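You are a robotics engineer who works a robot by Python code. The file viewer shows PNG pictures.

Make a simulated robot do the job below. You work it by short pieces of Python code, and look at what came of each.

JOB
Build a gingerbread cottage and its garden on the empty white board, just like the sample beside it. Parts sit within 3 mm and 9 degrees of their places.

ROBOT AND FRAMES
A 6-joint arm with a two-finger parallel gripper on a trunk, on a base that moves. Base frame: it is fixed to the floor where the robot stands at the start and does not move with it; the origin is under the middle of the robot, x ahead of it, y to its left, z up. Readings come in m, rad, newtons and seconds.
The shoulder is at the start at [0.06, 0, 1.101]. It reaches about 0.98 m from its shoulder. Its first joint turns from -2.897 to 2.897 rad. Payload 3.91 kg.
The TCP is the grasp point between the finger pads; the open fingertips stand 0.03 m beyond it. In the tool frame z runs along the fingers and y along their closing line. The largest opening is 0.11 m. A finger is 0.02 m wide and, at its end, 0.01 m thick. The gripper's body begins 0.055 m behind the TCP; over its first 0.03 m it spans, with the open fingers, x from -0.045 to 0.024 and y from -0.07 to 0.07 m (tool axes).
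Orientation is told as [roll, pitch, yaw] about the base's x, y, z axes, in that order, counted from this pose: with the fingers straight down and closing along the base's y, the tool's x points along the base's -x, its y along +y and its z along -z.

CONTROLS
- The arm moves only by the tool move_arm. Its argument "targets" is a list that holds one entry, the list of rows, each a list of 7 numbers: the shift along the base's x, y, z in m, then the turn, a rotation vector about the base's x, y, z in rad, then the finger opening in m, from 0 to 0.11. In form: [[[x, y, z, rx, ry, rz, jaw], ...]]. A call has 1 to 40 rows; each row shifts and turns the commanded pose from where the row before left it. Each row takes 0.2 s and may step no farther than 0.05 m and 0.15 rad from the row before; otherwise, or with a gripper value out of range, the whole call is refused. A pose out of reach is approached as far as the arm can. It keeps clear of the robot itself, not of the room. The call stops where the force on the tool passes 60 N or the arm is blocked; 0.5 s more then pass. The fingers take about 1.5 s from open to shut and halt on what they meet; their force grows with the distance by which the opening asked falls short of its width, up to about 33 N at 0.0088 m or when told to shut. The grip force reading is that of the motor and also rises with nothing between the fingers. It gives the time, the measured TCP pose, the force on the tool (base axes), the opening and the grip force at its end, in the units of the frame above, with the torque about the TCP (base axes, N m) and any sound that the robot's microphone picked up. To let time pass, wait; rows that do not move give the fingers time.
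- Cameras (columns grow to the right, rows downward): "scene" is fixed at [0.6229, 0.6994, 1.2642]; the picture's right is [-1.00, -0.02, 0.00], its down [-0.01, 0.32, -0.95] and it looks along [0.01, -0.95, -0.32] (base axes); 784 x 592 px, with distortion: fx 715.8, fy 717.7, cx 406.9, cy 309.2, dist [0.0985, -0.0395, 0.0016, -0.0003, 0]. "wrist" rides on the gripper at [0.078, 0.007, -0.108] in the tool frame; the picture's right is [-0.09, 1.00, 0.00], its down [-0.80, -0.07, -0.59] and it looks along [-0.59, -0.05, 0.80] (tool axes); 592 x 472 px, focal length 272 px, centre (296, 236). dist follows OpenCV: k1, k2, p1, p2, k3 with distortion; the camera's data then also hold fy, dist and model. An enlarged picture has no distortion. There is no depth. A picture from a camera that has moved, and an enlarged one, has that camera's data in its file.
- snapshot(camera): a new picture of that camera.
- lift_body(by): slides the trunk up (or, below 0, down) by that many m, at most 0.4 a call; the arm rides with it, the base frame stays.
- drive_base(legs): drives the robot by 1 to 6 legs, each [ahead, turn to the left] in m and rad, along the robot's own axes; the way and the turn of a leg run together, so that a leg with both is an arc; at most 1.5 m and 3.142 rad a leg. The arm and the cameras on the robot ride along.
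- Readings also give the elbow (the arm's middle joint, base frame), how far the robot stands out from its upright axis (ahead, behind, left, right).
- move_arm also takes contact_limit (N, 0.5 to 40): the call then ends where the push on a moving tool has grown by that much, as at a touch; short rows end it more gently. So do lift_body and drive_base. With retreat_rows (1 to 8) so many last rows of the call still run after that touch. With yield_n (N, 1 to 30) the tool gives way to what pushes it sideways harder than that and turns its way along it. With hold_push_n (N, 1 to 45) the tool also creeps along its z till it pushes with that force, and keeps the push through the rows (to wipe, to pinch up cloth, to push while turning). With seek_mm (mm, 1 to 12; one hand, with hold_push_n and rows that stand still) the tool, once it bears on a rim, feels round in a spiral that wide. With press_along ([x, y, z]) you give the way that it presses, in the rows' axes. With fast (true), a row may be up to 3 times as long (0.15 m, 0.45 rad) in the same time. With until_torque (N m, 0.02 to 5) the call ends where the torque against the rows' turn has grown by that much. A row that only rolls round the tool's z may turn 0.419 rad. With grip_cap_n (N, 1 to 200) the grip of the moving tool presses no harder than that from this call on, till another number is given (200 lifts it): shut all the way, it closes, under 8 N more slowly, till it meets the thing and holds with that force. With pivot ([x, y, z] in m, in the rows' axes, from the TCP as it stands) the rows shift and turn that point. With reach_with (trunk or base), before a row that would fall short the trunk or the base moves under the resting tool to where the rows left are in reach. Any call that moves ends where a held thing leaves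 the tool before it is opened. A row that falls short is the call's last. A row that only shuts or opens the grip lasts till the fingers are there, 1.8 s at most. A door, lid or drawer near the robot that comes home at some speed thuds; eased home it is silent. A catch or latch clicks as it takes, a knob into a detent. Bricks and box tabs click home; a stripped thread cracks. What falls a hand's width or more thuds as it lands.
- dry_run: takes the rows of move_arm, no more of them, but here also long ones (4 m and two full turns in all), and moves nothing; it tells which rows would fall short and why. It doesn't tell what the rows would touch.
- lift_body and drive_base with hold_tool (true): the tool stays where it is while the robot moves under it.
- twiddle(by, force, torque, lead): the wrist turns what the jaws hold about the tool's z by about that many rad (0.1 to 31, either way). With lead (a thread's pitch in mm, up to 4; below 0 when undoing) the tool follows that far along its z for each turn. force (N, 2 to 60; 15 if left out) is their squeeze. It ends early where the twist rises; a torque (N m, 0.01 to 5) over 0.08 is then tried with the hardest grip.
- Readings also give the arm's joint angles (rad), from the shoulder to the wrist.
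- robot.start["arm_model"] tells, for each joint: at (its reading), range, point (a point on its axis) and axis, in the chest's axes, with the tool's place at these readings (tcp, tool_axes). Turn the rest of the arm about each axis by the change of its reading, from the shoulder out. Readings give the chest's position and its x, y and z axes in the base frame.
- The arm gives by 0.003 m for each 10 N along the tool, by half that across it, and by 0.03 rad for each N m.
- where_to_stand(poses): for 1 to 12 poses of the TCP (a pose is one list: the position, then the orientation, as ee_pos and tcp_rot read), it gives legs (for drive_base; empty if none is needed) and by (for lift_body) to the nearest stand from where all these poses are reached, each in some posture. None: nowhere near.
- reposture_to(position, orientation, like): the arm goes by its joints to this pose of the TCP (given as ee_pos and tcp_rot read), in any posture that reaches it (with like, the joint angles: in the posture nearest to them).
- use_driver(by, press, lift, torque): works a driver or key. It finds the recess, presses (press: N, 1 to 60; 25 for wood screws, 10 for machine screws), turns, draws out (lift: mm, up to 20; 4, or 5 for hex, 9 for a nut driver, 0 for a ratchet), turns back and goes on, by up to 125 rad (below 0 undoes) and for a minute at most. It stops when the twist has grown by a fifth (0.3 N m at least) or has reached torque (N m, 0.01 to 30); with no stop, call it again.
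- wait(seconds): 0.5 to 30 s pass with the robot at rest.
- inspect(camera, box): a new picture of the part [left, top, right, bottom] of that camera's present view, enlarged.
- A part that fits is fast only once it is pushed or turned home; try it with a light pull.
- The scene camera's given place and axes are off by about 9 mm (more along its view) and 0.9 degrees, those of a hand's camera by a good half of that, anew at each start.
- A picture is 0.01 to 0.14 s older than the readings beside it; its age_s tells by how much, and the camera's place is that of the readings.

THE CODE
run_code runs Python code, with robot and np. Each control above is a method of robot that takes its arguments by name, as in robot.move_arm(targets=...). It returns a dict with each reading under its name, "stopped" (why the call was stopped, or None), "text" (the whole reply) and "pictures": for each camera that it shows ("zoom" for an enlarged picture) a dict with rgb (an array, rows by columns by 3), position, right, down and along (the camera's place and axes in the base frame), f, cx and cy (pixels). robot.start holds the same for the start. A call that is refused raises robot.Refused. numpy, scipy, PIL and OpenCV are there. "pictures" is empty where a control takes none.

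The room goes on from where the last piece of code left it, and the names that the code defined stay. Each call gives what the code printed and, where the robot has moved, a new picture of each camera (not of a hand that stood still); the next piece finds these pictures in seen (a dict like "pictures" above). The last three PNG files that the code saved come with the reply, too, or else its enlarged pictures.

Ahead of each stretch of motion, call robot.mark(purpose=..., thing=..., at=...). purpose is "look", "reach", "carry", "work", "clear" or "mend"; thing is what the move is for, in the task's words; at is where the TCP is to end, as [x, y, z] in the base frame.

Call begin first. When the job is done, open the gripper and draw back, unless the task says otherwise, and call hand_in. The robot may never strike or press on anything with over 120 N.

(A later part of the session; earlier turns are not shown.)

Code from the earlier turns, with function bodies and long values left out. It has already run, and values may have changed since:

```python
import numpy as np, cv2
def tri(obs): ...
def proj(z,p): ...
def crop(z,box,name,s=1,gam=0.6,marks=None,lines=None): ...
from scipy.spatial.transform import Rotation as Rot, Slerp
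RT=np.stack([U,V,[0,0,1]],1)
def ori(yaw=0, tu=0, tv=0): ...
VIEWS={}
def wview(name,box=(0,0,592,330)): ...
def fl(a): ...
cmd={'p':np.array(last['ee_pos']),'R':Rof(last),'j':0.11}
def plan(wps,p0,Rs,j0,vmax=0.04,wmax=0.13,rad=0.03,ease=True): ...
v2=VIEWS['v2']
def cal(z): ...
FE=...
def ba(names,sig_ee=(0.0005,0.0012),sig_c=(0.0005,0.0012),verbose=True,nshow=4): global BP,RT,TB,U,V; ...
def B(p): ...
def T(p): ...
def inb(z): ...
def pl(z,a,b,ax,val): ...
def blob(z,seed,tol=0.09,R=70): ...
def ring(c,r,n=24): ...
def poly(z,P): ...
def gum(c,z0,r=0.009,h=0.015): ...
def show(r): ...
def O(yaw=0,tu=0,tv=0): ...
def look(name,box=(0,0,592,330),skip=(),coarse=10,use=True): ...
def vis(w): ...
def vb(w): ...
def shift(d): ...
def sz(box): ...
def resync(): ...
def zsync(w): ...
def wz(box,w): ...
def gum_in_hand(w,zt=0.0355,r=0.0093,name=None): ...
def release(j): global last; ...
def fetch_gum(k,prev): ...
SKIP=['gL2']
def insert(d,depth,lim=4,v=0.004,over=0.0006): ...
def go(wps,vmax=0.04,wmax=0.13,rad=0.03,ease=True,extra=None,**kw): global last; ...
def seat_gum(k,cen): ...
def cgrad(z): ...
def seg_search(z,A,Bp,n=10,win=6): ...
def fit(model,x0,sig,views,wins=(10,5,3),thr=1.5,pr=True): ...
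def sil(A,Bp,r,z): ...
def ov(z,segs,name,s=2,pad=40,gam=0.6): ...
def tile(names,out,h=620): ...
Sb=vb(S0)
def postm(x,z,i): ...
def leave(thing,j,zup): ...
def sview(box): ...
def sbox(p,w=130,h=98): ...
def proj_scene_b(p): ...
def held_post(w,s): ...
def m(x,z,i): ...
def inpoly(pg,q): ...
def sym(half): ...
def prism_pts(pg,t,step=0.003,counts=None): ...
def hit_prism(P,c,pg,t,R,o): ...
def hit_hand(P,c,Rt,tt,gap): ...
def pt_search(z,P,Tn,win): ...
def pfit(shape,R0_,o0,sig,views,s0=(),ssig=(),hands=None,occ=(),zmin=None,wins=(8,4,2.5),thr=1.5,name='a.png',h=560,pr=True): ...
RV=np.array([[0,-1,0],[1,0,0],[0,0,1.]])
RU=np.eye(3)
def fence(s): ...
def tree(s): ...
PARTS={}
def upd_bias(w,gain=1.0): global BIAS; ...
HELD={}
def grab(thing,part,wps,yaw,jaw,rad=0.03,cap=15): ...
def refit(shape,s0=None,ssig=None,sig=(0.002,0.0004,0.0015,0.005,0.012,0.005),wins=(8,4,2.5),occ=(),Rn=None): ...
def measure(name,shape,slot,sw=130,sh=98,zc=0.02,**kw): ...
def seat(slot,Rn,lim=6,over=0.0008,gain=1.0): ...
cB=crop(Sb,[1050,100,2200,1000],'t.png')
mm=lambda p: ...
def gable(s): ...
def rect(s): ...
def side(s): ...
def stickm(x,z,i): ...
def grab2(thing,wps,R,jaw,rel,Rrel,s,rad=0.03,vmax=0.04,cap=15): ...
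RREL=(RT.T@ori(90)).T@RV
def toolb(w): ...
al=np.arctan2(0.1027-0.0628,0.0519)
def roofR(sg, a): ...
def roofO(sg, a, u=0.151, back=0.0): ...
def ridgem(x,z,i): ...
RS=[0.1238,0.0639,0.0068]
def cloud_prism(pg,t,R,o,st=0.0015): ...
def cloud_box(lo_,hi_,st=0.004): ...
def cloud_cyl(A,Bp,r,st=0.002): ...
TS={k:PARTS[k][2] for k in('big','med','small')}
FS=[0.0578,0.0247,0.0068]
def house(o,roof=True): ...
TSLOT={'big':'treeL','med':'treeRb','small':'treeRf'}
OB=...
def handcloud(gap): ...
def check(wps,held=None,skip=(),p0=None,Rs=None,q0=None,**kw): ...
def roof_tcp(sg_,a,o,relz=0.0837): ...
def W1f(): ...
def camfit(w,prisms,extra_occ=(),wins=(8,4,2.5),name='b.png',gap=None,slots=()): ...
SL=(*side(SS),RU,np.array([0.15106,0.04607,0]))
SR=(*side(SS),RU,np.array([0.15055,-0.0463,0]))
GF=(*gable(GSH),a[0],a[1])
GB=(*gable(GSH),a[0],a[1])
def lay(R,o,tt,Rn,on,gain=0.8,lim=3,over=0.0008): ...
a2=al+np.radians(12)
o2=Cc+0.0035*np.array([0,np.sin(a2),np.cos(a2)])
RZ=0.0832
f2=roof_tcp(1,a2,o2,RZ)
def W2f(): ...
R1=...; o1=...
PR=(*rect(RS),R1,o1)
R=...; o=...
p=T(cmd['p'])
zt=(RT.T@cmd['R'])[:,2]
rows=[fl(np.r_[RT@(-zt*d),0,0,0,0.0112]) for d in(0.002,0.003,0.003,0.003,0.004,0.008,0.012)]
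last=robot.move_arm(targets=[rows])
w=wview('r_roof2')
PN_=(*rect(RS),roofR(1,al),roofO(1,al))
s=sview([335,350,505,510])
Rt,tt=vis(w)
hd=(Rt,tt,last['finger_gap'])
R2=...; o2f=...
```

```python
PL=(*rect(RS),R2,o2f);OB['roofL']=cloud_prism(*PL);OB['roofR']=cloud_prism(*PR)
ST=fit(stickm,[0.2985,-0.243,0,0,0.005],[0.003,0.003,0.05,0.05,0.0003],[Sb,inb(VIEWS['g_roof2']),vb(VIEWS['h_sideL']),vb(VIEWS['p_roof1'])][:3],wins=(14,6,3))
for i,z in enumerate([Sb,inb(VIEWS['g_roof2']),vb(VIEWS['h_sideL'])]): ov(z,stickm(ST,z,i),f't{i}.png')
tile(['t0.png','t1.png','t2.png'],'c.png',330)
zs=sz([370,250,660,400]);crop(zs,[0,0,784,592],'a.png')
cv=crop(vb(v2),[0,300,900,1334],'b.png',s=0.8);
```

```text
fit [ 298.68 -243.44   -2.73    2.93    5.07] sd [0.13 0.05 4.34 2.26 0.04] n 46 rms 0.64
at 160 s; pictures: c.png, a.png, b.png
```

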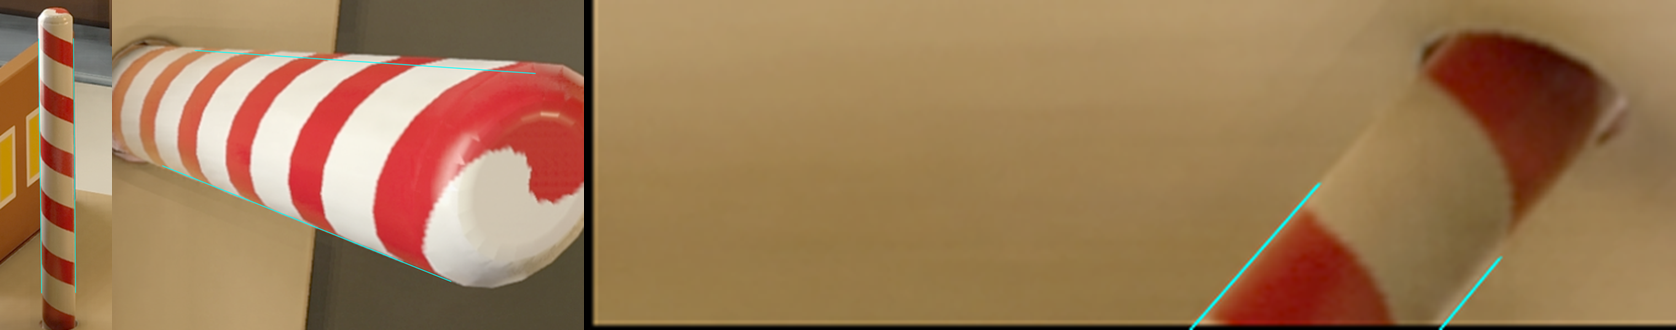

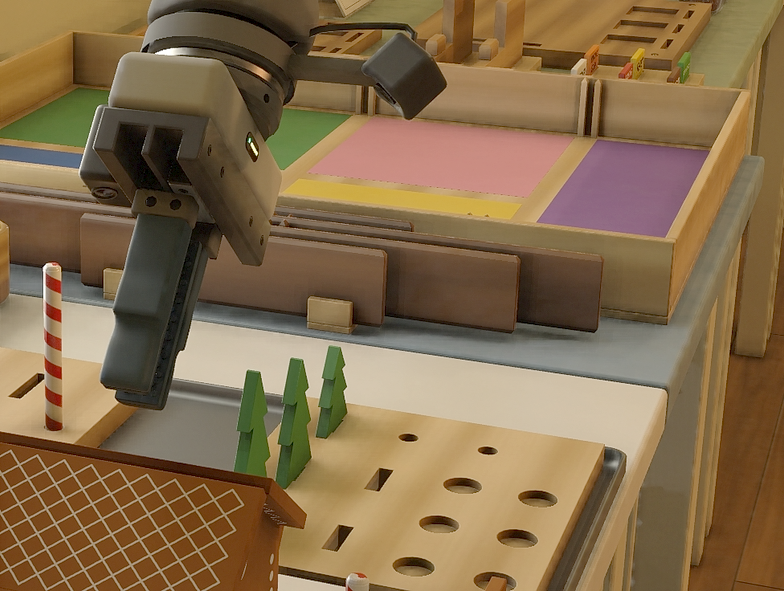

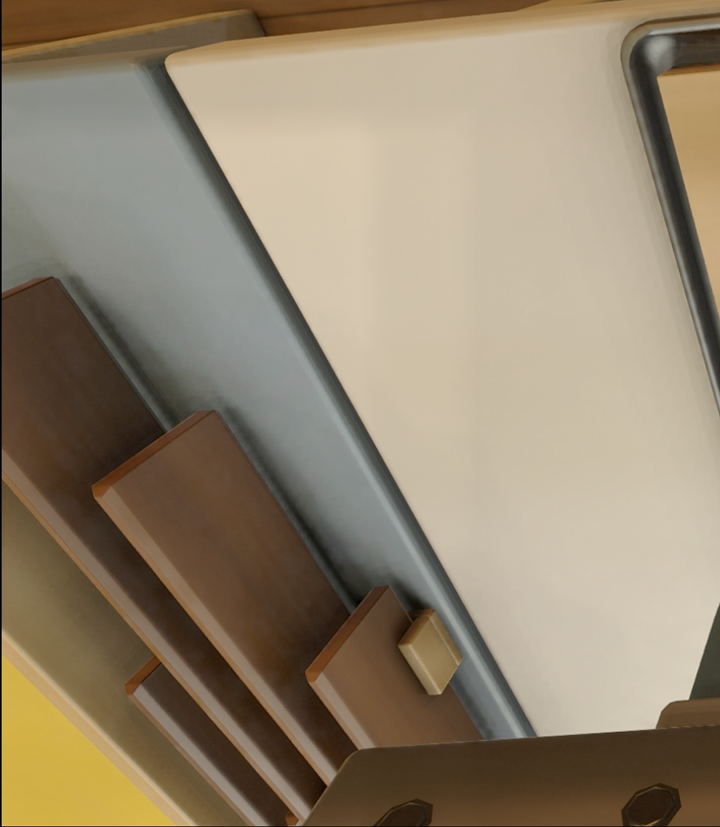

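```python
print(tri([(zs,385,252),(cv,309,677)]),tri([(zs,518,257),(cv,94,489)]))
print('stick top',mm(pl(cB,920,33,1,-0.2435)))
OB['far table']=cloud_box((-0.03,-0.8,-0.03),(0.6,-0.50,0.035),0.012)
psi=75;e=0.0038;ZG=0.051;SC=np.array([0.2987,-0.2435,ZG])
Rg=ori(-90,psi);zt=(RT.T@Rg)[:,2];gs=SC-zt*(0.030-e);print(mm(gs))
p=T(cmd['p'])
def WSf(): return [(B((0.21,-0.17,0.175)),O(-35,50),0.022),(B(gs-zt*0.035+[0,-0.005,0.06]),O(-90,psi-5),0.03),(B(gs-zt*0.025),O(-90,psi),0.03)]
q=check(WSf(),rad=0.03)
q=check([(B(gs),O(-90,psi),0.03)],p0=B(gs-zt*0.025),Rs=O(-90,psi),q0=q,vmax=0.005)
sdir=np.array([np.sin(np.radians(psi)),0,-np.cos(np.radians(psi))]);sc_rel=np.array([0,0,0.030-e])-sdir*(ZG-0.041)
STK=cloud_cyl(sc_rel-sdir*0.055,sc_rel+sdir*0.055,0.005)
Rp=ori(0,0,-(90-psi));print('stick axis at the ridge',(RT.T@Rp)@sdir)
fs=np.array([0.151,-0.0002,0.1085+0.0065])-(RT.T@Rp)@sc_rel;print(mm(fs))
def WS2f(): return [(B(gs+[0,0,0.12]),O(-90,psi),0),(B((0.225,-0.14,0.205)),Slerp([0,1],Rot.from_matrix([O(-90,psi),O(0,0,psi-90)]))(0.6).as_matrix(),0),(B(fs+[0,0,0.05]),O(0,0,psi-90),0),(B(fs+[0,0,0.01]),O(0,0,psi-90),0)]
q=check(WS2f(),STK,skip=('stick',),p0=B(gs),Rs=O(-90,psi),q0=q,rad=0.03)
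q=check([(B(fs),O(0,0,psi-90),0.01)],STK,p0=B(fs+[0,0,0.003]),Rs=O(0,0,psi-90),q0=q,vmax=0.002)
rows,_=plan(WSf()+[(B(gs),O(-90,psi),0.03)],cmd['p'],cmd['R'],cmd['j'],0.04,0.13,0.03);print(len(rows),robot.dry_run(targets=[rows])['text'])
```

```text
(array([ 0.1815, -0.5126,  0.0361]), [0.0001, 0.0001]) (array([ 0.0978, -0.5356,  0.0362]), [0.0004, 0.0004])
stick top [ 298.4 -243.5   95.9]
[ 298.7 -268.8   57.8]
  clear {('fingers', 'roofR'): (0.0241, 0.0), ('fingers', 'roofL'): (0.0327, 0.0), ('fingers', 'stick'): (0.0187, 1.0), ('body', 'far table'): (0.032, 1.0), ('body', 'floor'): (0.0359, 1.0)} 
  ik err 0.0 qmin [-0.01  0.31  1.19  0.86  1.02 -0.51] qmax [0.5  1.07 2.01 1.05 1.76 0.83]
  clear {('fingers', 'stick'): (0.0099, 1.0), ('body', 'far table'): (0.0319, 1.0), ('body', 'floor'): (0.0294, 1.0)} 
  ik err 0.0 qmin [0.46 1.06 1.21 1.05 1.71 0.73] qmax [0.49 1.07 1.25 1.07 1.75 0.75]
stick axis at the ridge [-1. -0. -0.]
[134.2  -0.2 140.3]
  clear {('body', 'floor'): (0.0394, 0.0), ('part', 'floor'): (0.0001, 0.0), ('fingers', 'roofR'): (0.0113, 1.0), ('fingers', 'roofL'): (0.0119, 1.0), ('part', 'house'): (0.0173, 1.0), ('part', 'roofR'): (0.0133, 1.0), ('part', 'roofL'): (0.0137, 1.0), ('fingers', 'house'): (0.029, 1.0)} 
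  ik err 0.0 qmin [-0.42  0.14  1.25 -0.18  0.64  0.26] qmax [0.46 1.04 2.08 1.1  1.78 0.87]
  clear {('fingers', 'house'): (0.0252, 1.0), ('fingers', 'roofR'): (0.0016, 1.0), ('fingers', 'roofL'): (0.002, 1.0), ('part', 'house'): (0.0074, 1.0), ('part', 'roofR'): (0.0041, 1.0), ('part', 'roofL'): (0.0047, 1.0)} 
  ik err 0.0 qmin [-0.42  0.19  2.09 -0.18  0.62  0.56] qmax [-0.42  0.2   2.09 -0.18  0.62  0.56]
16 every row is in reach
at 160 s; pictures: scene, wrist
```

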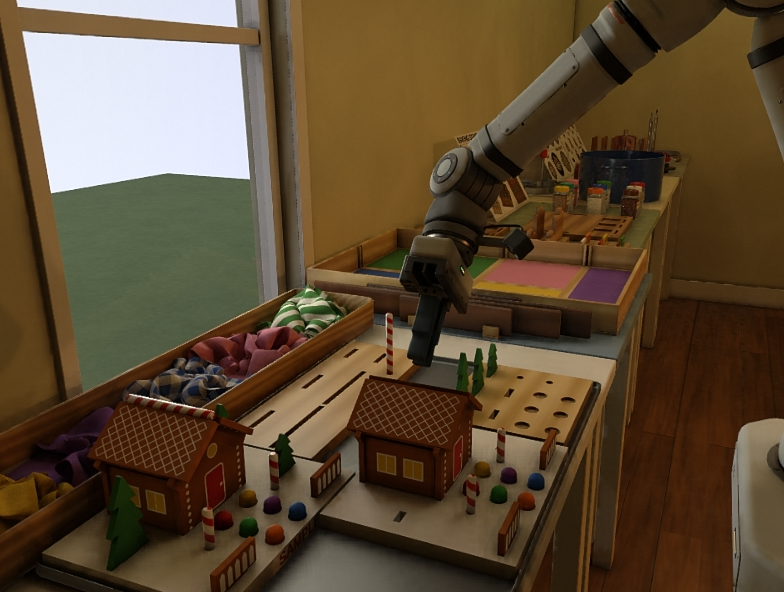

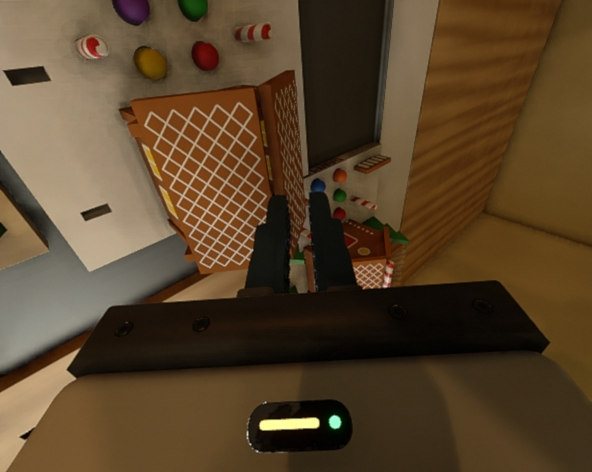

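```python
def WSf(): return [(B((0.21,-0.19,0.18)),O(-35,50),0.022),(B(gs-zt*0.032+[0,-0.005,0.07]),O(-90,psi-5),0.028),(B(gs-zt*0.016),O(-90,psi),0.028)]
check(WSf(),rad=0.06)
robot.mark(purpose='reach',thing='ridge candy stick',at=fl(B(gs)))
go(WSf(),rad=0.03,vmax=0.035,wmax=0.12)
w=wview('a_stick');camfit(w,[GF,GB,SL,SR,PR,PL]+[(*tree(TS['big']),RV,PARTS['big'][1])],name='b.png',slots=('treeRb',))
Rt,tt=vis(w);print('tcp',mm(tt),'planned',mm(gs-zt*0.016));wb=vb(w)
def stick2(x,z,i): return sil(np.array([x[0],x[1],0.004]),np.array([x[0]+x[2]*0.085,x[1]+x[3]*0.085,0.089]),x[4],z)
s=sview([340,290,470,388])
x=fit(stick2,[0.2987,-0.2435,0,0,0.005],[0.002,0.001,0.01,0.005,0.0002],[wb],wins=(10,5,3))
ov(wb,stick2(x,wb,0),'t0.png');crop(s,[50,50,650,520],'t1.png');tile(['t0.png','t1.png'],'a.png',560)
```

```text
clear {('fingers', 'roofR'): (0.0244, 0.0), ('fingers', 'roofL'): (0.0329, 0.0), ('fingers', 'stick'): (0.0121, 1.0), ('body', 'far table'): (0.0322, 1.0), ('body', 'floor'): (0.0335, 1.0)} 
  ik err 0.0 qmin [-0.01  0.31  1.21  0.84  1.02 -0.51] qmax [0.5  1.07 2.01 1.06 1.75 0.83]
t 163.6 stop None T [ 297.7 -285.    61.9] F [-0.1, -0.4, -0.6] Tq [0.0, 0.0, 0.02] gap 0.028 0.1 q [0.487, 1.075, 0.0, 1.204, 1.054, 1.745, 0.752] {}
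  camfit d [-1.5  0.2 -1.3 -0.9  0.8  0.2] n 405 tcp [ 298.2 -285.8   60.9] rot vs cmd [ 3.6 -0.   5.6]
tcp [ 298.2 -285.8   60.9] planned [ 298.7 -284.3   61.9]
  fit [ 299.07 -243.53    0.17   -0.04    5.03] sd [0.1  0.98 1.75 4.96 0.06] n 24 rms 0.41
at 164 s; pictures: scene, wrist, b.png, a.png
```

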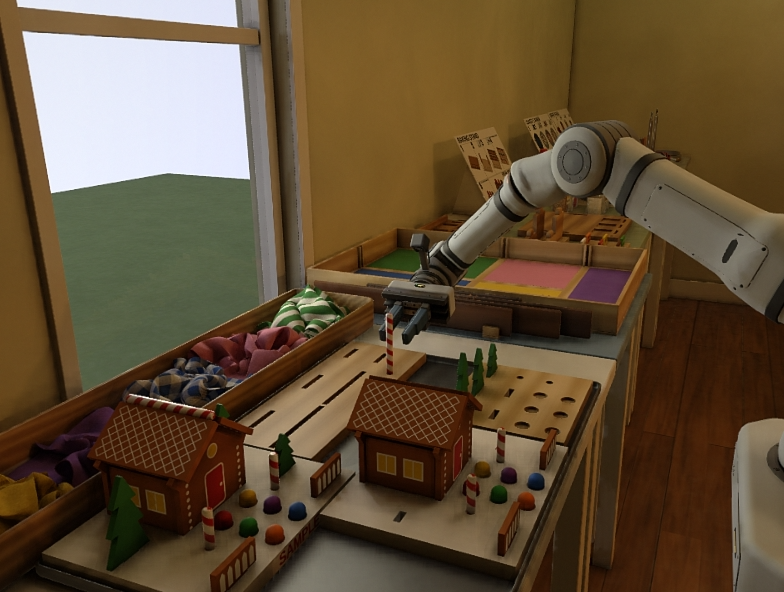

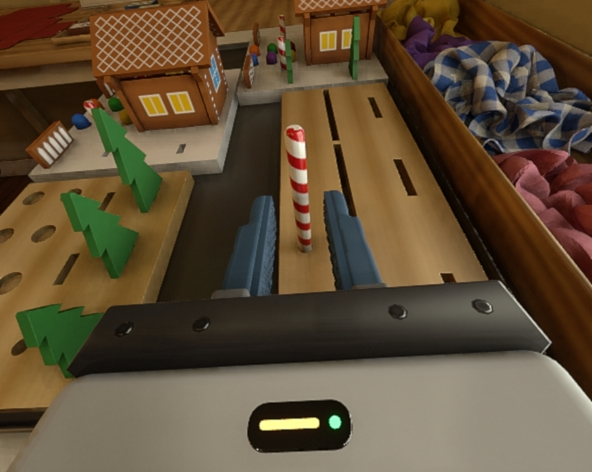

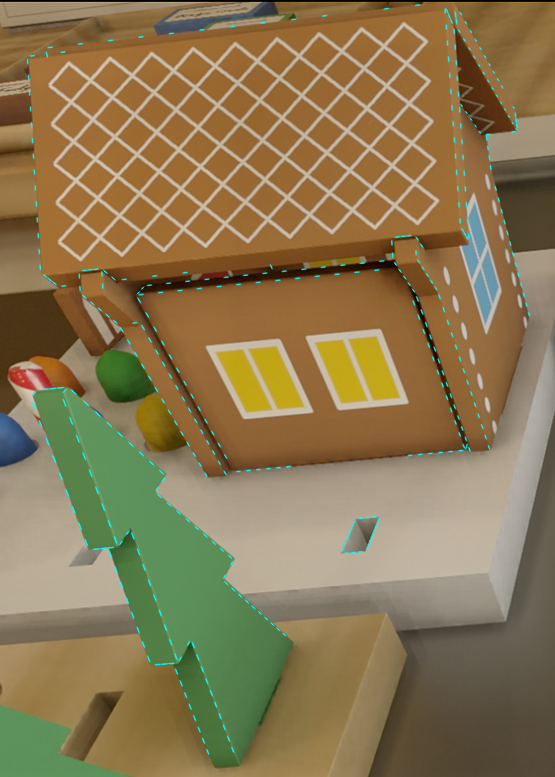

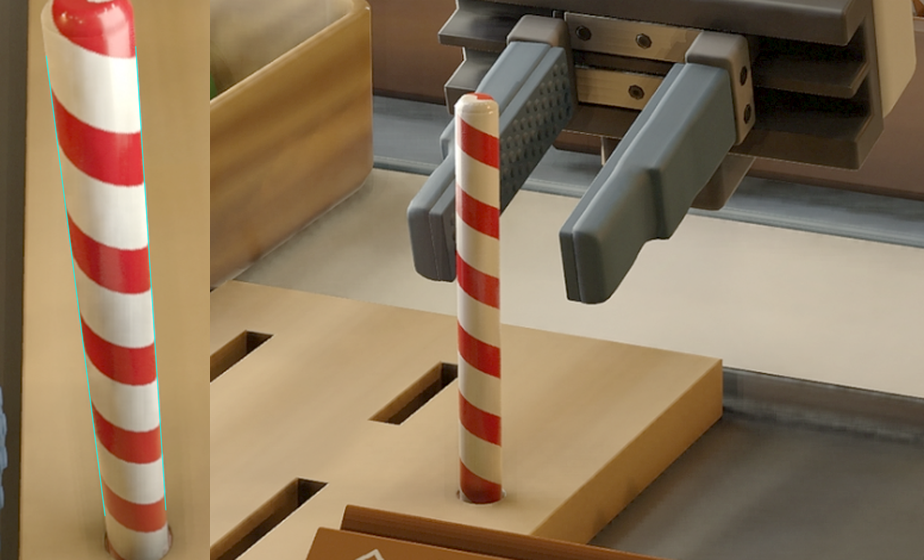

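```python
L=poly(wb,ring((0.299,-0.2435,-0.002),0.0054))+poly(wb,ring((0.299,-0.2435,0.094),0.005))+poly(wb,ring((0.299,-0.2435,0.096),0.003))
q=proj(wb,np.array([[0.299,-0.2435,-0.002],[0.299,-0.2435,0.096]]))
crop(wb,[*(q[0]-60),*(q[0]+60)],'t0.png',s=4,lines=L);crop(wb,[*(q[1]-70),*(q[1]+70)],'t1.png',s=4,lines=L);tile(['t0.png','t1.png'],'a.png',450)
```

```text
at 164 s; pictures: a.png
```

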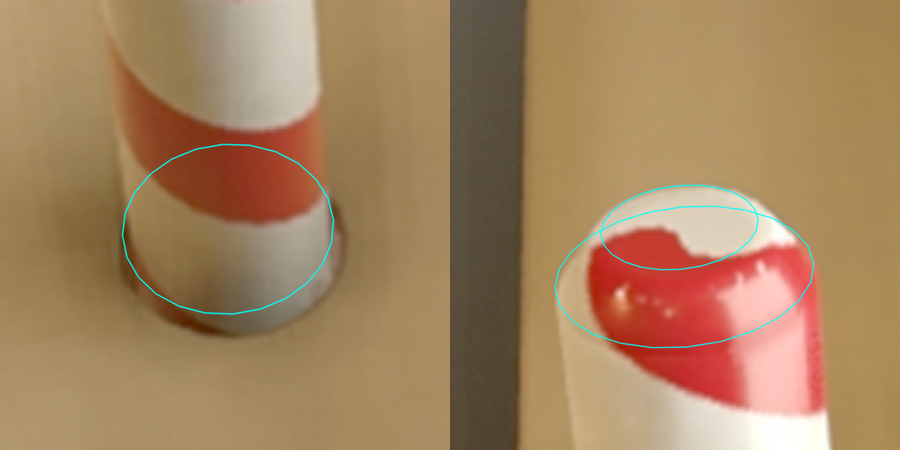

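```python
go([(shift(zt*0.016+[0.0006,0.0011,0.0006]),cmd['R'],0.028)],vmax=0.008,extra=[0.0],grip_cap_n=15)
assert 0.006<last['finger_gap']<0.011 and not last['stopped']
del OB['stick']
gs=T(cmd['p'])
robot.mark(purpose='carry',thing='ridge candy stick',at=fl(B(fs)))
go(WS2f(),rad=0.03,vmax=0.035,wmax=0.12)
w=wview('h_stick');camfit(w,[GF,GB,SL,SR,PR,PL],name='b.png',slots=('treeRf',))
s=sview([335,340,505,440]);Rt,tt=vis(w)
c0=tt+Rt@sc_rel;d0=Rt@sdir;print('expected centre',mm(c0),d0)
def hs(x,z,i):
    c=np.array([c0[0],x[0],x[1]]);d=np.array([1,x[2],x[3]])
    return sil(c+d*0.02,c+d*0.05,x[4],z)+sil(c-d*0.05,c-d*0.028,x[4],z) if i==0 else sil(c-d*0.05,c-d*0.028,x[4],z)
x=fit(hs,[c0[1],c0[2],-d0[1],-d0[2],0.005],[0.0005,0.002,0.005,0.02,0.0001],[s,vb(w)],wins=(10,5,3))
ends=[];a_=np.linspace(0,2*np.pi,25)
def endrings(cu):
    out=[]
    for du,r_ in((-0.055,0.003),(-0.053,0.005),(0.053,0.005),(0.055,0.003)):
        k=cu+du-c0[0];out.append(np.c_[np.full(25,cu+du),x[0]+k*x[2]+r_*np.cos(a_),x[1]+k*x[3]+r_*np.sin(a_)])
    return out
L=[l for P in endrings(c0[0]) for l in poly(s,P)]+[tuple(proj(s,np.array(sg_))) for sg_ in hs(x,s,0)]
q=np.array(L).reshape(-1,2);cs=crop(s,[*(q.min(0)-30),*(q.max(0)+45)],'a.png',s=2.2,lines=L)
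```

```text
t 166.2 stop None T [ 299.4 -268.8   56.6] F [0.5, -0.6, 2.7] Tq [0.06, 0.0, 0.02] gap 0.0087 17.9 q [0.464, 1.065, 0.0, 1.236, 1.066, 1.721, 0.742] {}
t 171.2 stop None T [135.1  -0.9 148.2] F [0.4, 0.4, -0.6] Tq [-0.02, 0.0, -0.03] gap 0.0087 18.3 q [-0.412, 0.187, 0.0, 2.079, -0.171, 0.648, 0.543] {}
  camfit d [-0.1 -0.5 -1.   1.5 -0.6  2.5] n 167 tcp [134.3  -1.4 149.4] rot vs cmd [-0.7  4.4  3.5]
expected centre [151.   -1.3 124. ] [-1.     -0.0035  0.0044]
  fit [ -1.26 123.92   3.74  -4.45   4.98] sd [0.16 0.09 4.   2.29 0.03] n 59 rms 0.52
at 171 s; pictures: scene, wrist, b.png, a.png
```

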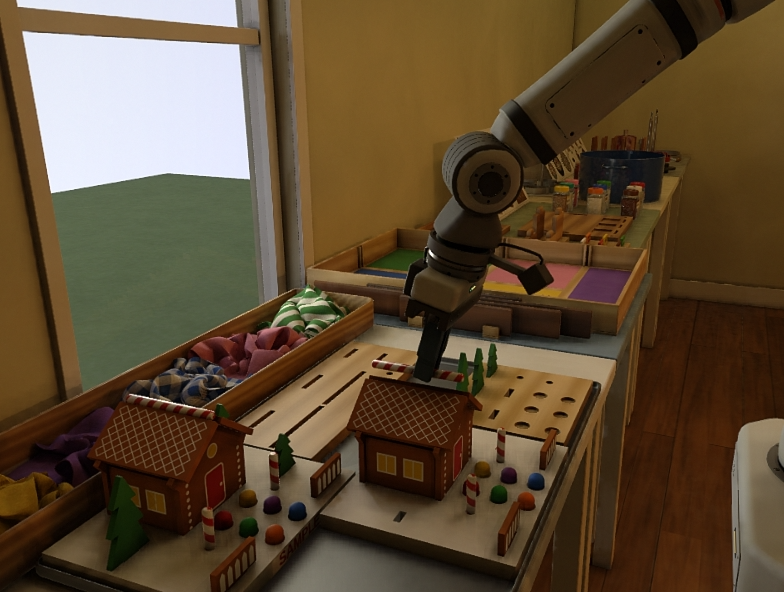

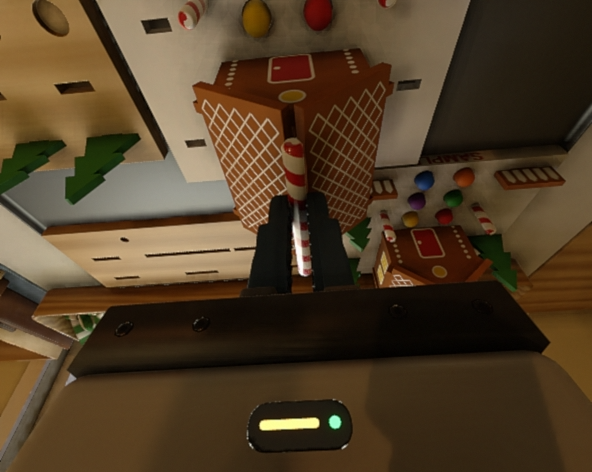

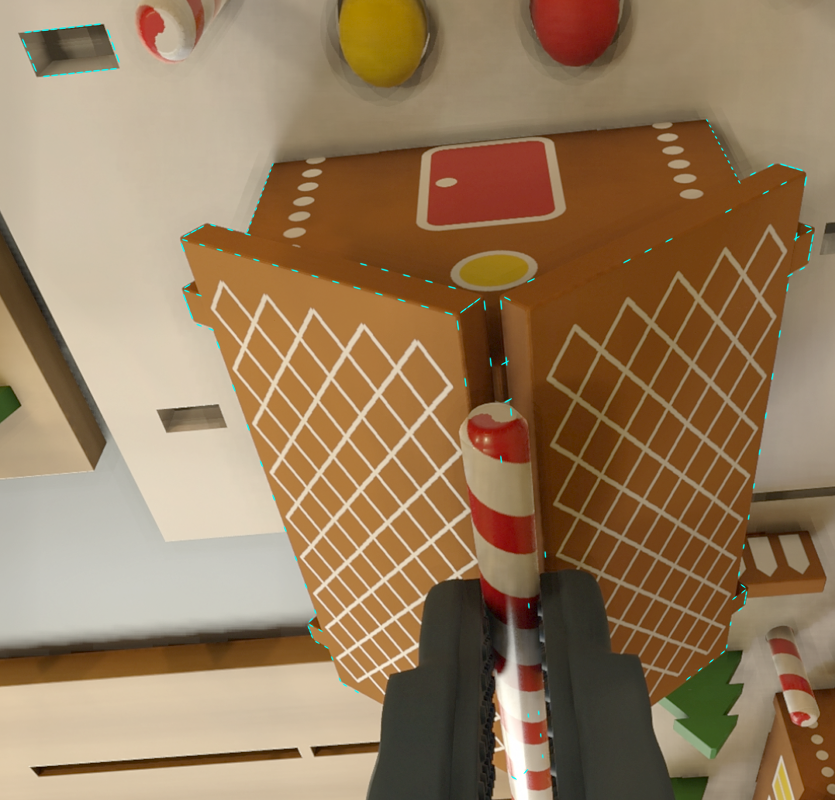

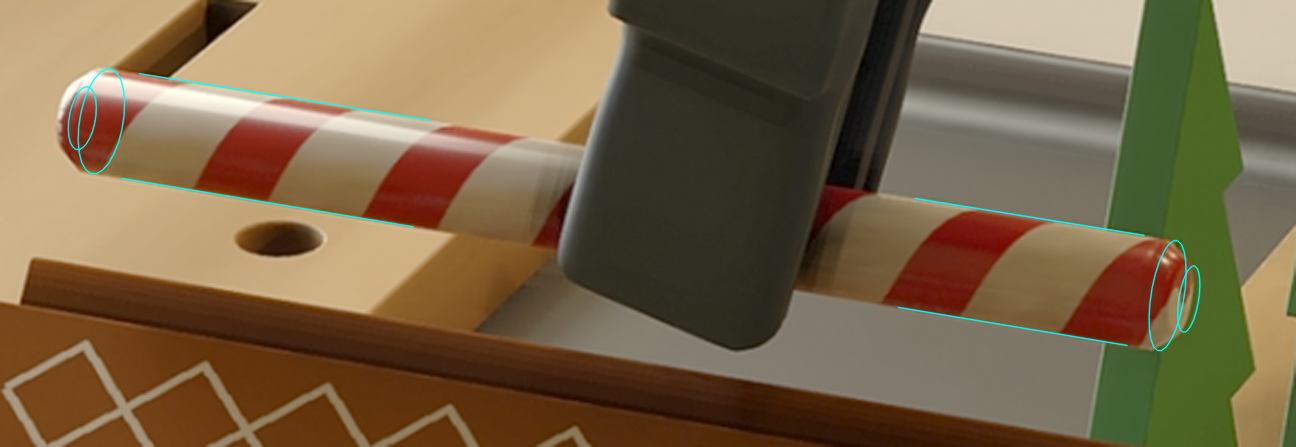

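```python
d=np.array([-0.0006,0.0011,-0.0100])
go([(shift([d[0],d[1],-0.004]),cmd['R'],0),(shift(d),cmd['R'],0)],vmax=0.004,rad=0.0005,ease=False,contact_limit=2.5)
w=wview('p_stick');camfit(w,[GF,GB,SL,SR,PR,PL],name=None,slots=('treeRf',))
if last['stopped']: zsync(w)
s=sview([335,340,505,440]);Rt,tt=vis(w);c0=tt+Rt@sc_rel+[0.0008,0,0];d0=Rt@sdir
x=fit(hs,[c0[1],c0[2],-d0[1],-d0[2],0.005],[0.0005,0.002,0.005,0.02,0.0001],[s,vb(w)],wins=(4,3));print(mm(c0))
L=[l for P in endrings(c0[0]) for l in poly(s,P)]
q=np.array(L).reshape(-1,2);cs=crop(s,[*(q.min(0)-40),*(q.max(0)+55)],'a.png',s=2.2,lines=L)
crop(vb(w),[1050,500,1400,950],'b.png',s=1.6);
```

```text
t 172.3 stop None T [133.9  -0.2 138.6] F [-0.5, 0.5, -0.5] Tq [-0.02, 0.0, 0.0] gap 0.0087 18.3 q [-0.415, 0.202, 0.0, 2.091, -0.178, 0.621, 0.553] {}
  camfit d [ 0.2  0.1 -1.1  1.7 -1.   1.8] n 192 tcp [134.   -0.2 139.7] rot vs cmd [0.2 4.9 3.8]
  fit [ -0.08 114.12   3.47  -4.35   5.04] sd [0.14 0.08 3.34 2.06 0.03] n 59 rms 0.3
[151.4  -0.1 114.3]
at 172 s; pictures: scene, wrist, a.png, b.png
```

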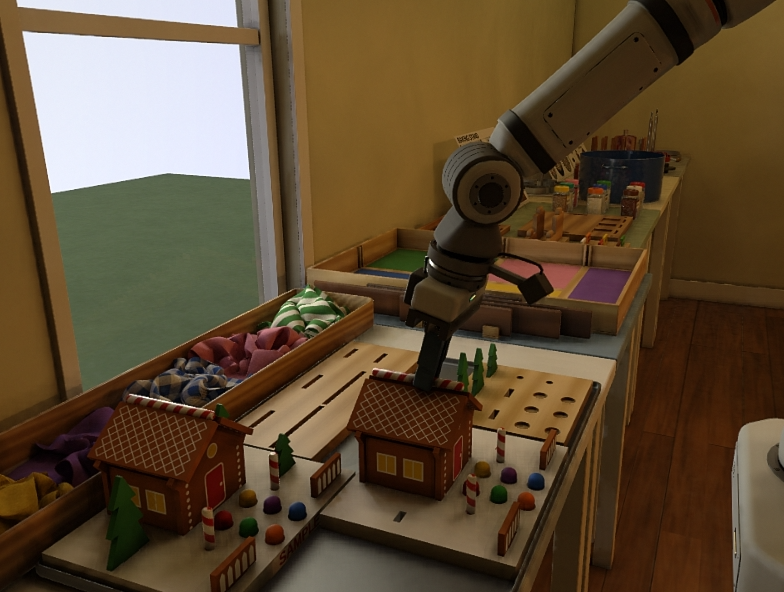

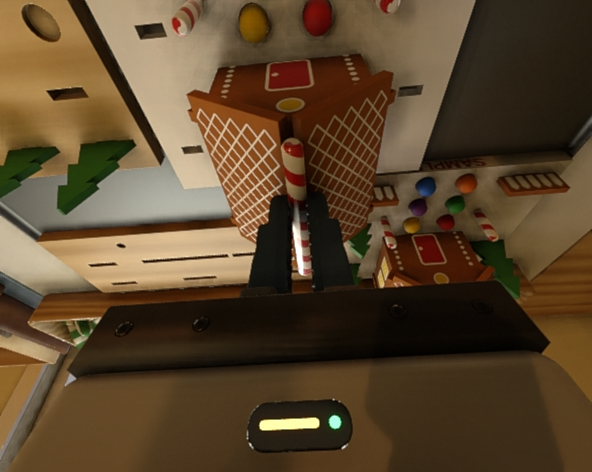

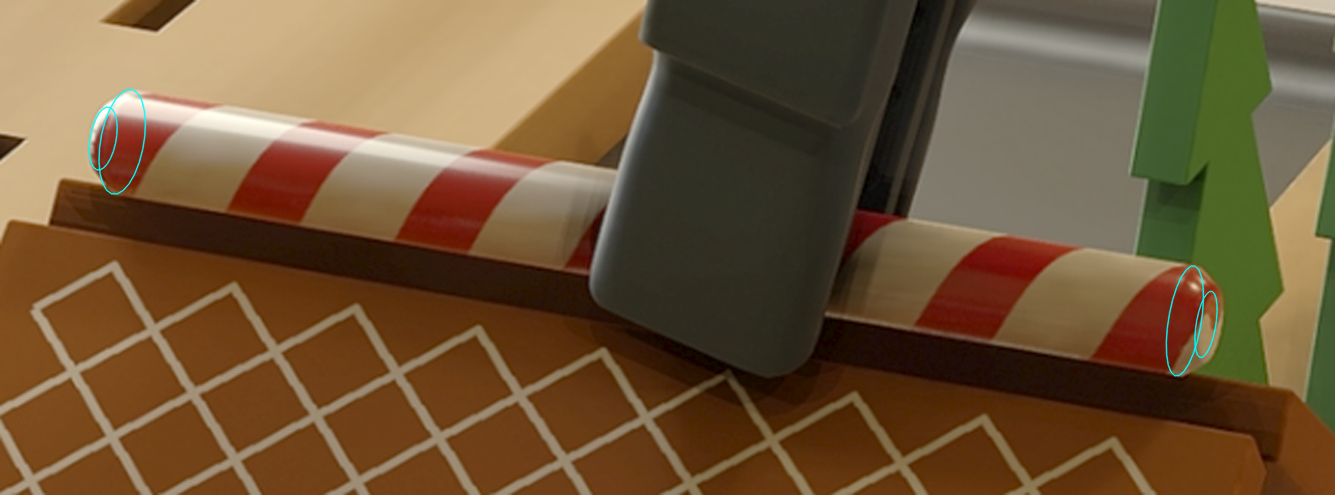

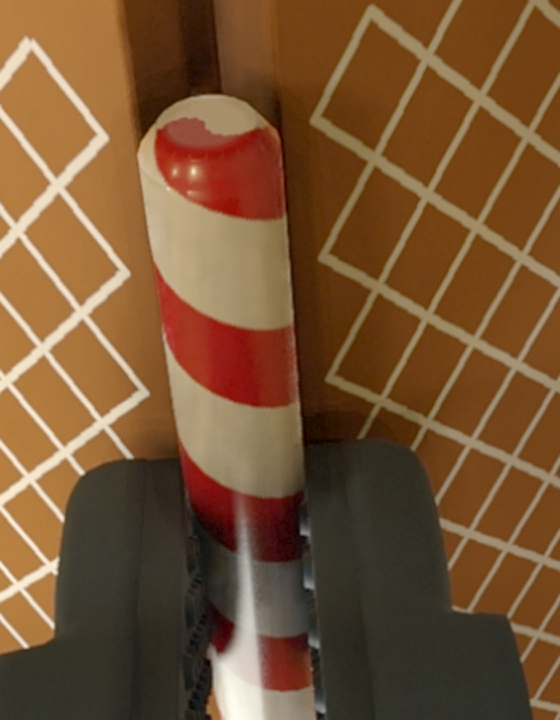

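```python
OB['ridge']=cloud_cyl((0.096,0,0.1087),(0.206,0,0.1087),0.005)
p=T(cmd['p']);g=np.array([0.154,-0.1692,0.089])
W=[(B(p+[-0.005,0,0.045]),cmd['R'],0.018),(B((0.148,-0.11,0.185)),O(65,0,-3),0.022),(B((g[0],g[1],0.16)),O(90),0.022),(B(g),O(90),0.022)]
cmd['j']=0.018;check(W,rad=0.04,skip=('floor',))
robot.mark(purpose='clear',thing='ridge candy stick',at=fl(B(p+[-0.005,0,0.045])));release(0.018);show(last)
robot.mark(purpose='reach',thing='tall tree',at=fl(B(g)))
go(W,rad=0.025,extra=[0.0],grip_cap_n=15)
assert 0.003<last['finger_gap']<0.008 and not last['stopped']
s=sview([335,350,505,450]);c0=np.array([0.151,0,0.1087])
def hs2(x,z,i):
    c=np.array([c0[0],x[0],x[1]]);d=np.array([1,x[2],x[3]]);return sil(c-d*0.05,c+d*0.05,x[4],z)
x=fit(hs2,[-0.0002,0.1087,0,0,0.005],[0.0003,0.002,0.003,0.02,0.0001],[s],wins=(6,4,3))
L=[l for P in endrings(c0[0]) for l in poly(s,P)]
q=np.array(L).reshape(-1,2);cs=crop(s,[*(q.min(0)-60),*(q.max(0)+75)],'a.png',s=2.2,lines=L)
```

```text
clear {('fingers', 'house'): (0.0285, 0.0), ('fingers', 'roofR'): (0.0115, 0.0), ('fingers', 'roofL'): (0.0127, 0.0), ('fingers', 'ridge'): (0.0078, 0.0), ('fingers', 'big'): (0.0077, 0.96)} 
  ik err 0.0 qmin [-0.42  0.12  1.96 -0.18  0.64 -1.56] qmax [-0.    0.34  2.09  0.    0.95  0.56]
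t 172.9 stop None T [133.6  -0.4 139.1] F [0.0, 0.2, 0.4] Tq [-0.02, 0.05, -0.01] gap 0.0179 0.0 q [-0.419, 0.201, 0.0, 2.091, -0.194, 0.623, 0.567] {}
t 177.6 stop None T [ 154.7 -171.4   88.1] F [-1.0, -0.1, 0.2] Tq [0.01, 0.05, 0.03] gap 0.0063 27.1 q [0.005, 0.342, 0.0, 2.03, -0.002, 0.766, -1.569] {}
  fit [ -0.21 109.49   0.03  -2.78   5.03] sd [0.3  0.2  2.99 3.15 0.09] n 14 rms 0.4
at 178 s; pictures: scene, wrist, a.png
```

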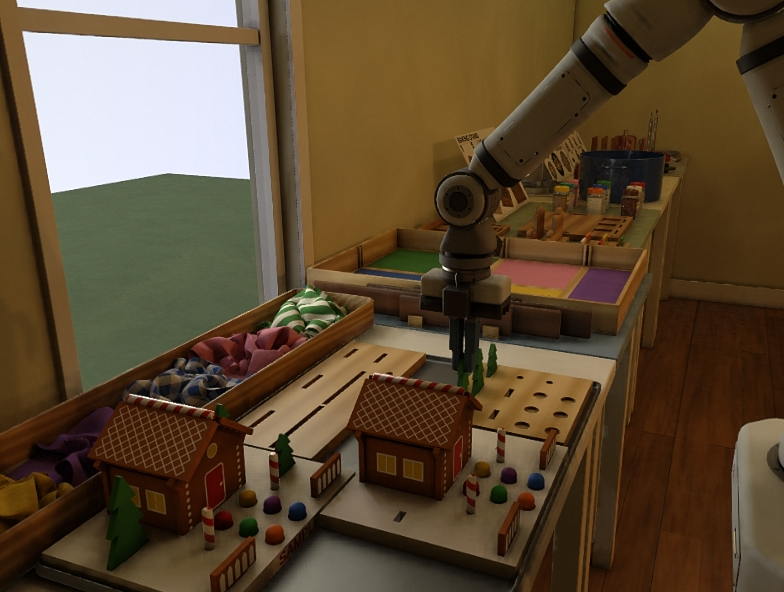

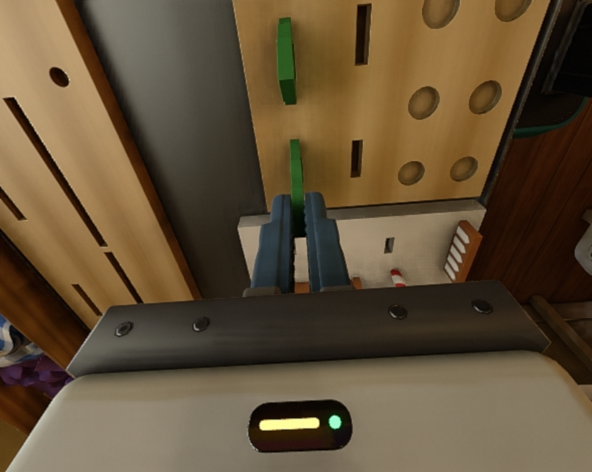

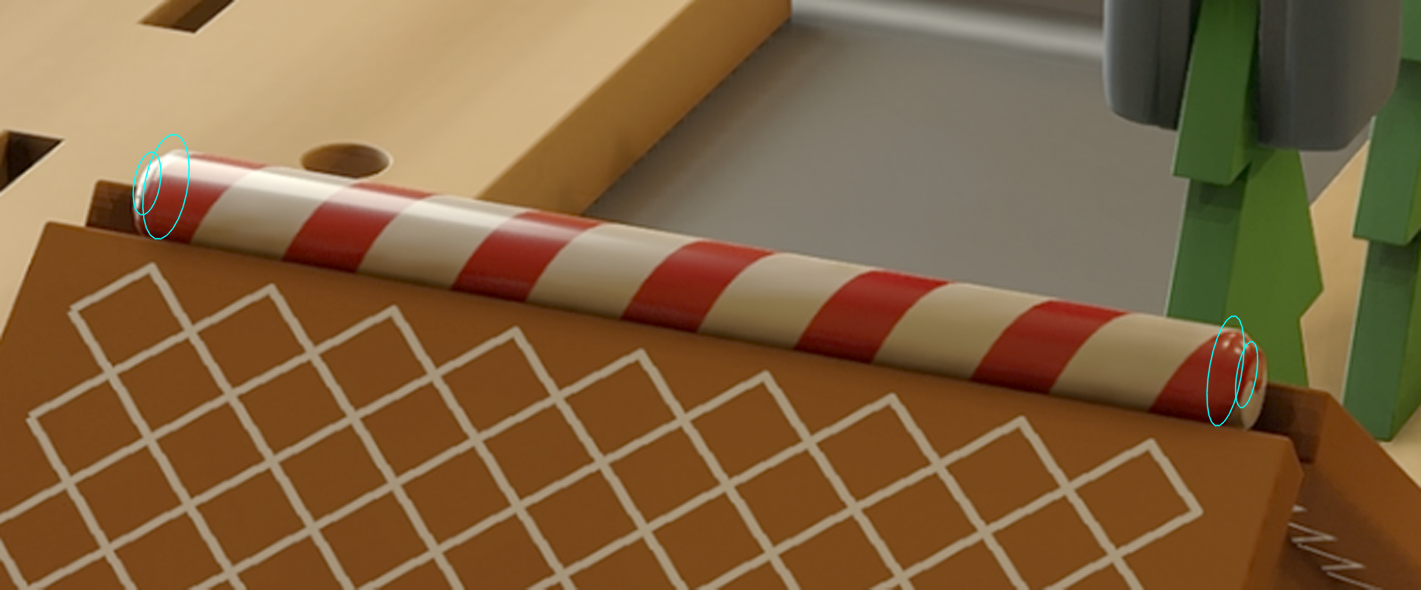

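```python
del OB['big']
FL=(*fence(FS),RV,np.array([0.016,0.084,0]));FR=(*fence(FS),RV,np.array([0.016,-0.0845,0]))
RIDGE=(sym([(55,-5),(55,5)]),0.01,RU,np.array([0.151,0,0.1085]))
STAT=[GF,GB,SL,SR,PR,PL,FL,FR]
def tree_hover(k,relz,wps):
    slot=TSLOT[k];t=FE[slot][1:3]
    HELD.update(rel=np.array([0,0,relz]),Rrel=RREL,s=TS[k])
    robot.mark(purpose='carry',thing={'big':'tall','med':'medium','small':'small'}[k]+' tree',at=fl(B((*t,relz))))
    go(wps,rad=0.03,vmax=0.038)
    return tree_measure(k)
def tree_measure(k):
    slot=TSLOT[k];t=FE[slot][1:3]
    w=wview('h_'+k);Rt,tt=toolb(w);me=(*tree(TS[k]),Rt@RREL,tt+Rt@HELD['rel'])
    camfit(w,STAT,[me,RIDGE],slots=['out']+[v for v in TSLOT.values() if v not in SKIP])
    HELD.update(w=w,sv=sview(sbox((*t,0.045),130,150)));return refit(tree,occ=STAT+[RIDGE],sig=(0.002,0.0004,0.0015,0.004,0.012,0.004))
def tcloud(k,relz): return cloud_prism(*tree(TS[k]),RREL,np.array([0,0,relz]),0.002)
t=FE['treeL'][1:3];relz=0.0905
W=[(B((g[0],g[1],0.245)),O(90),0),(B((t[0],t[1]+0.006,0.245)),O(90),0),(B((*t,relz+0.018)),O(90),0)]
check(W,tcloud('big',relz),rad=0.055,skip=('floor',))
R,o=tree_hover('big',relz,W)
```

```text
clear {('part', 'med'): (0.0255, 0.0), ('part', 'ridge'): (0.0308, 0.58), ('part', 'roofR'): (0.037, 0.58), ('part', 'roofL'): (0.0162, 0.9), ('part', 'house'): (0.0205, 1.0), ('fingers', 'house'): (0.0289, 1.0), ('fingers', 'roofL'): (0.0301, 1.0)} 
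  ik err 0.0 qmin [-0.55  0.15  1.68  0.    0.79 -1.56] qmax [-0.    0.42  2.02  0.    1.2  -1.01]
t 181.3 stop None T [130.6  91.6 108.3] F [-0.3, 0.1, -0.2] Tq [-0.02, 0.02, -0.06] gap 0.006 17.4 q [-0.543, 0.417, 0.0, 1.843, -0.003, 0.88, -1.019] {}
  camfit d [-0.   0.5  0.1 -1.1  1.  -1.6] n 163 tcp [130.7  91.9 108.3] rot vs cmd [-2.6 -1.7  6.5]
  at [131.02  94.14  18.01] rot [ 2.1 -2.9  0.8] shape [24.42 84.56  6.76] sd [0.2 0.1 0.1 1.6 3.1 2.4 0.1 0.2 0.1] n [83, 49] rms 0.36
  rel [-2.46 -0.22 90.3 ] expected [ 0.   0.  90.5] abs rot [-0.5 -4.5  7.3]
at 181 s; pictures: scene, wrist, b.png, a.png
```

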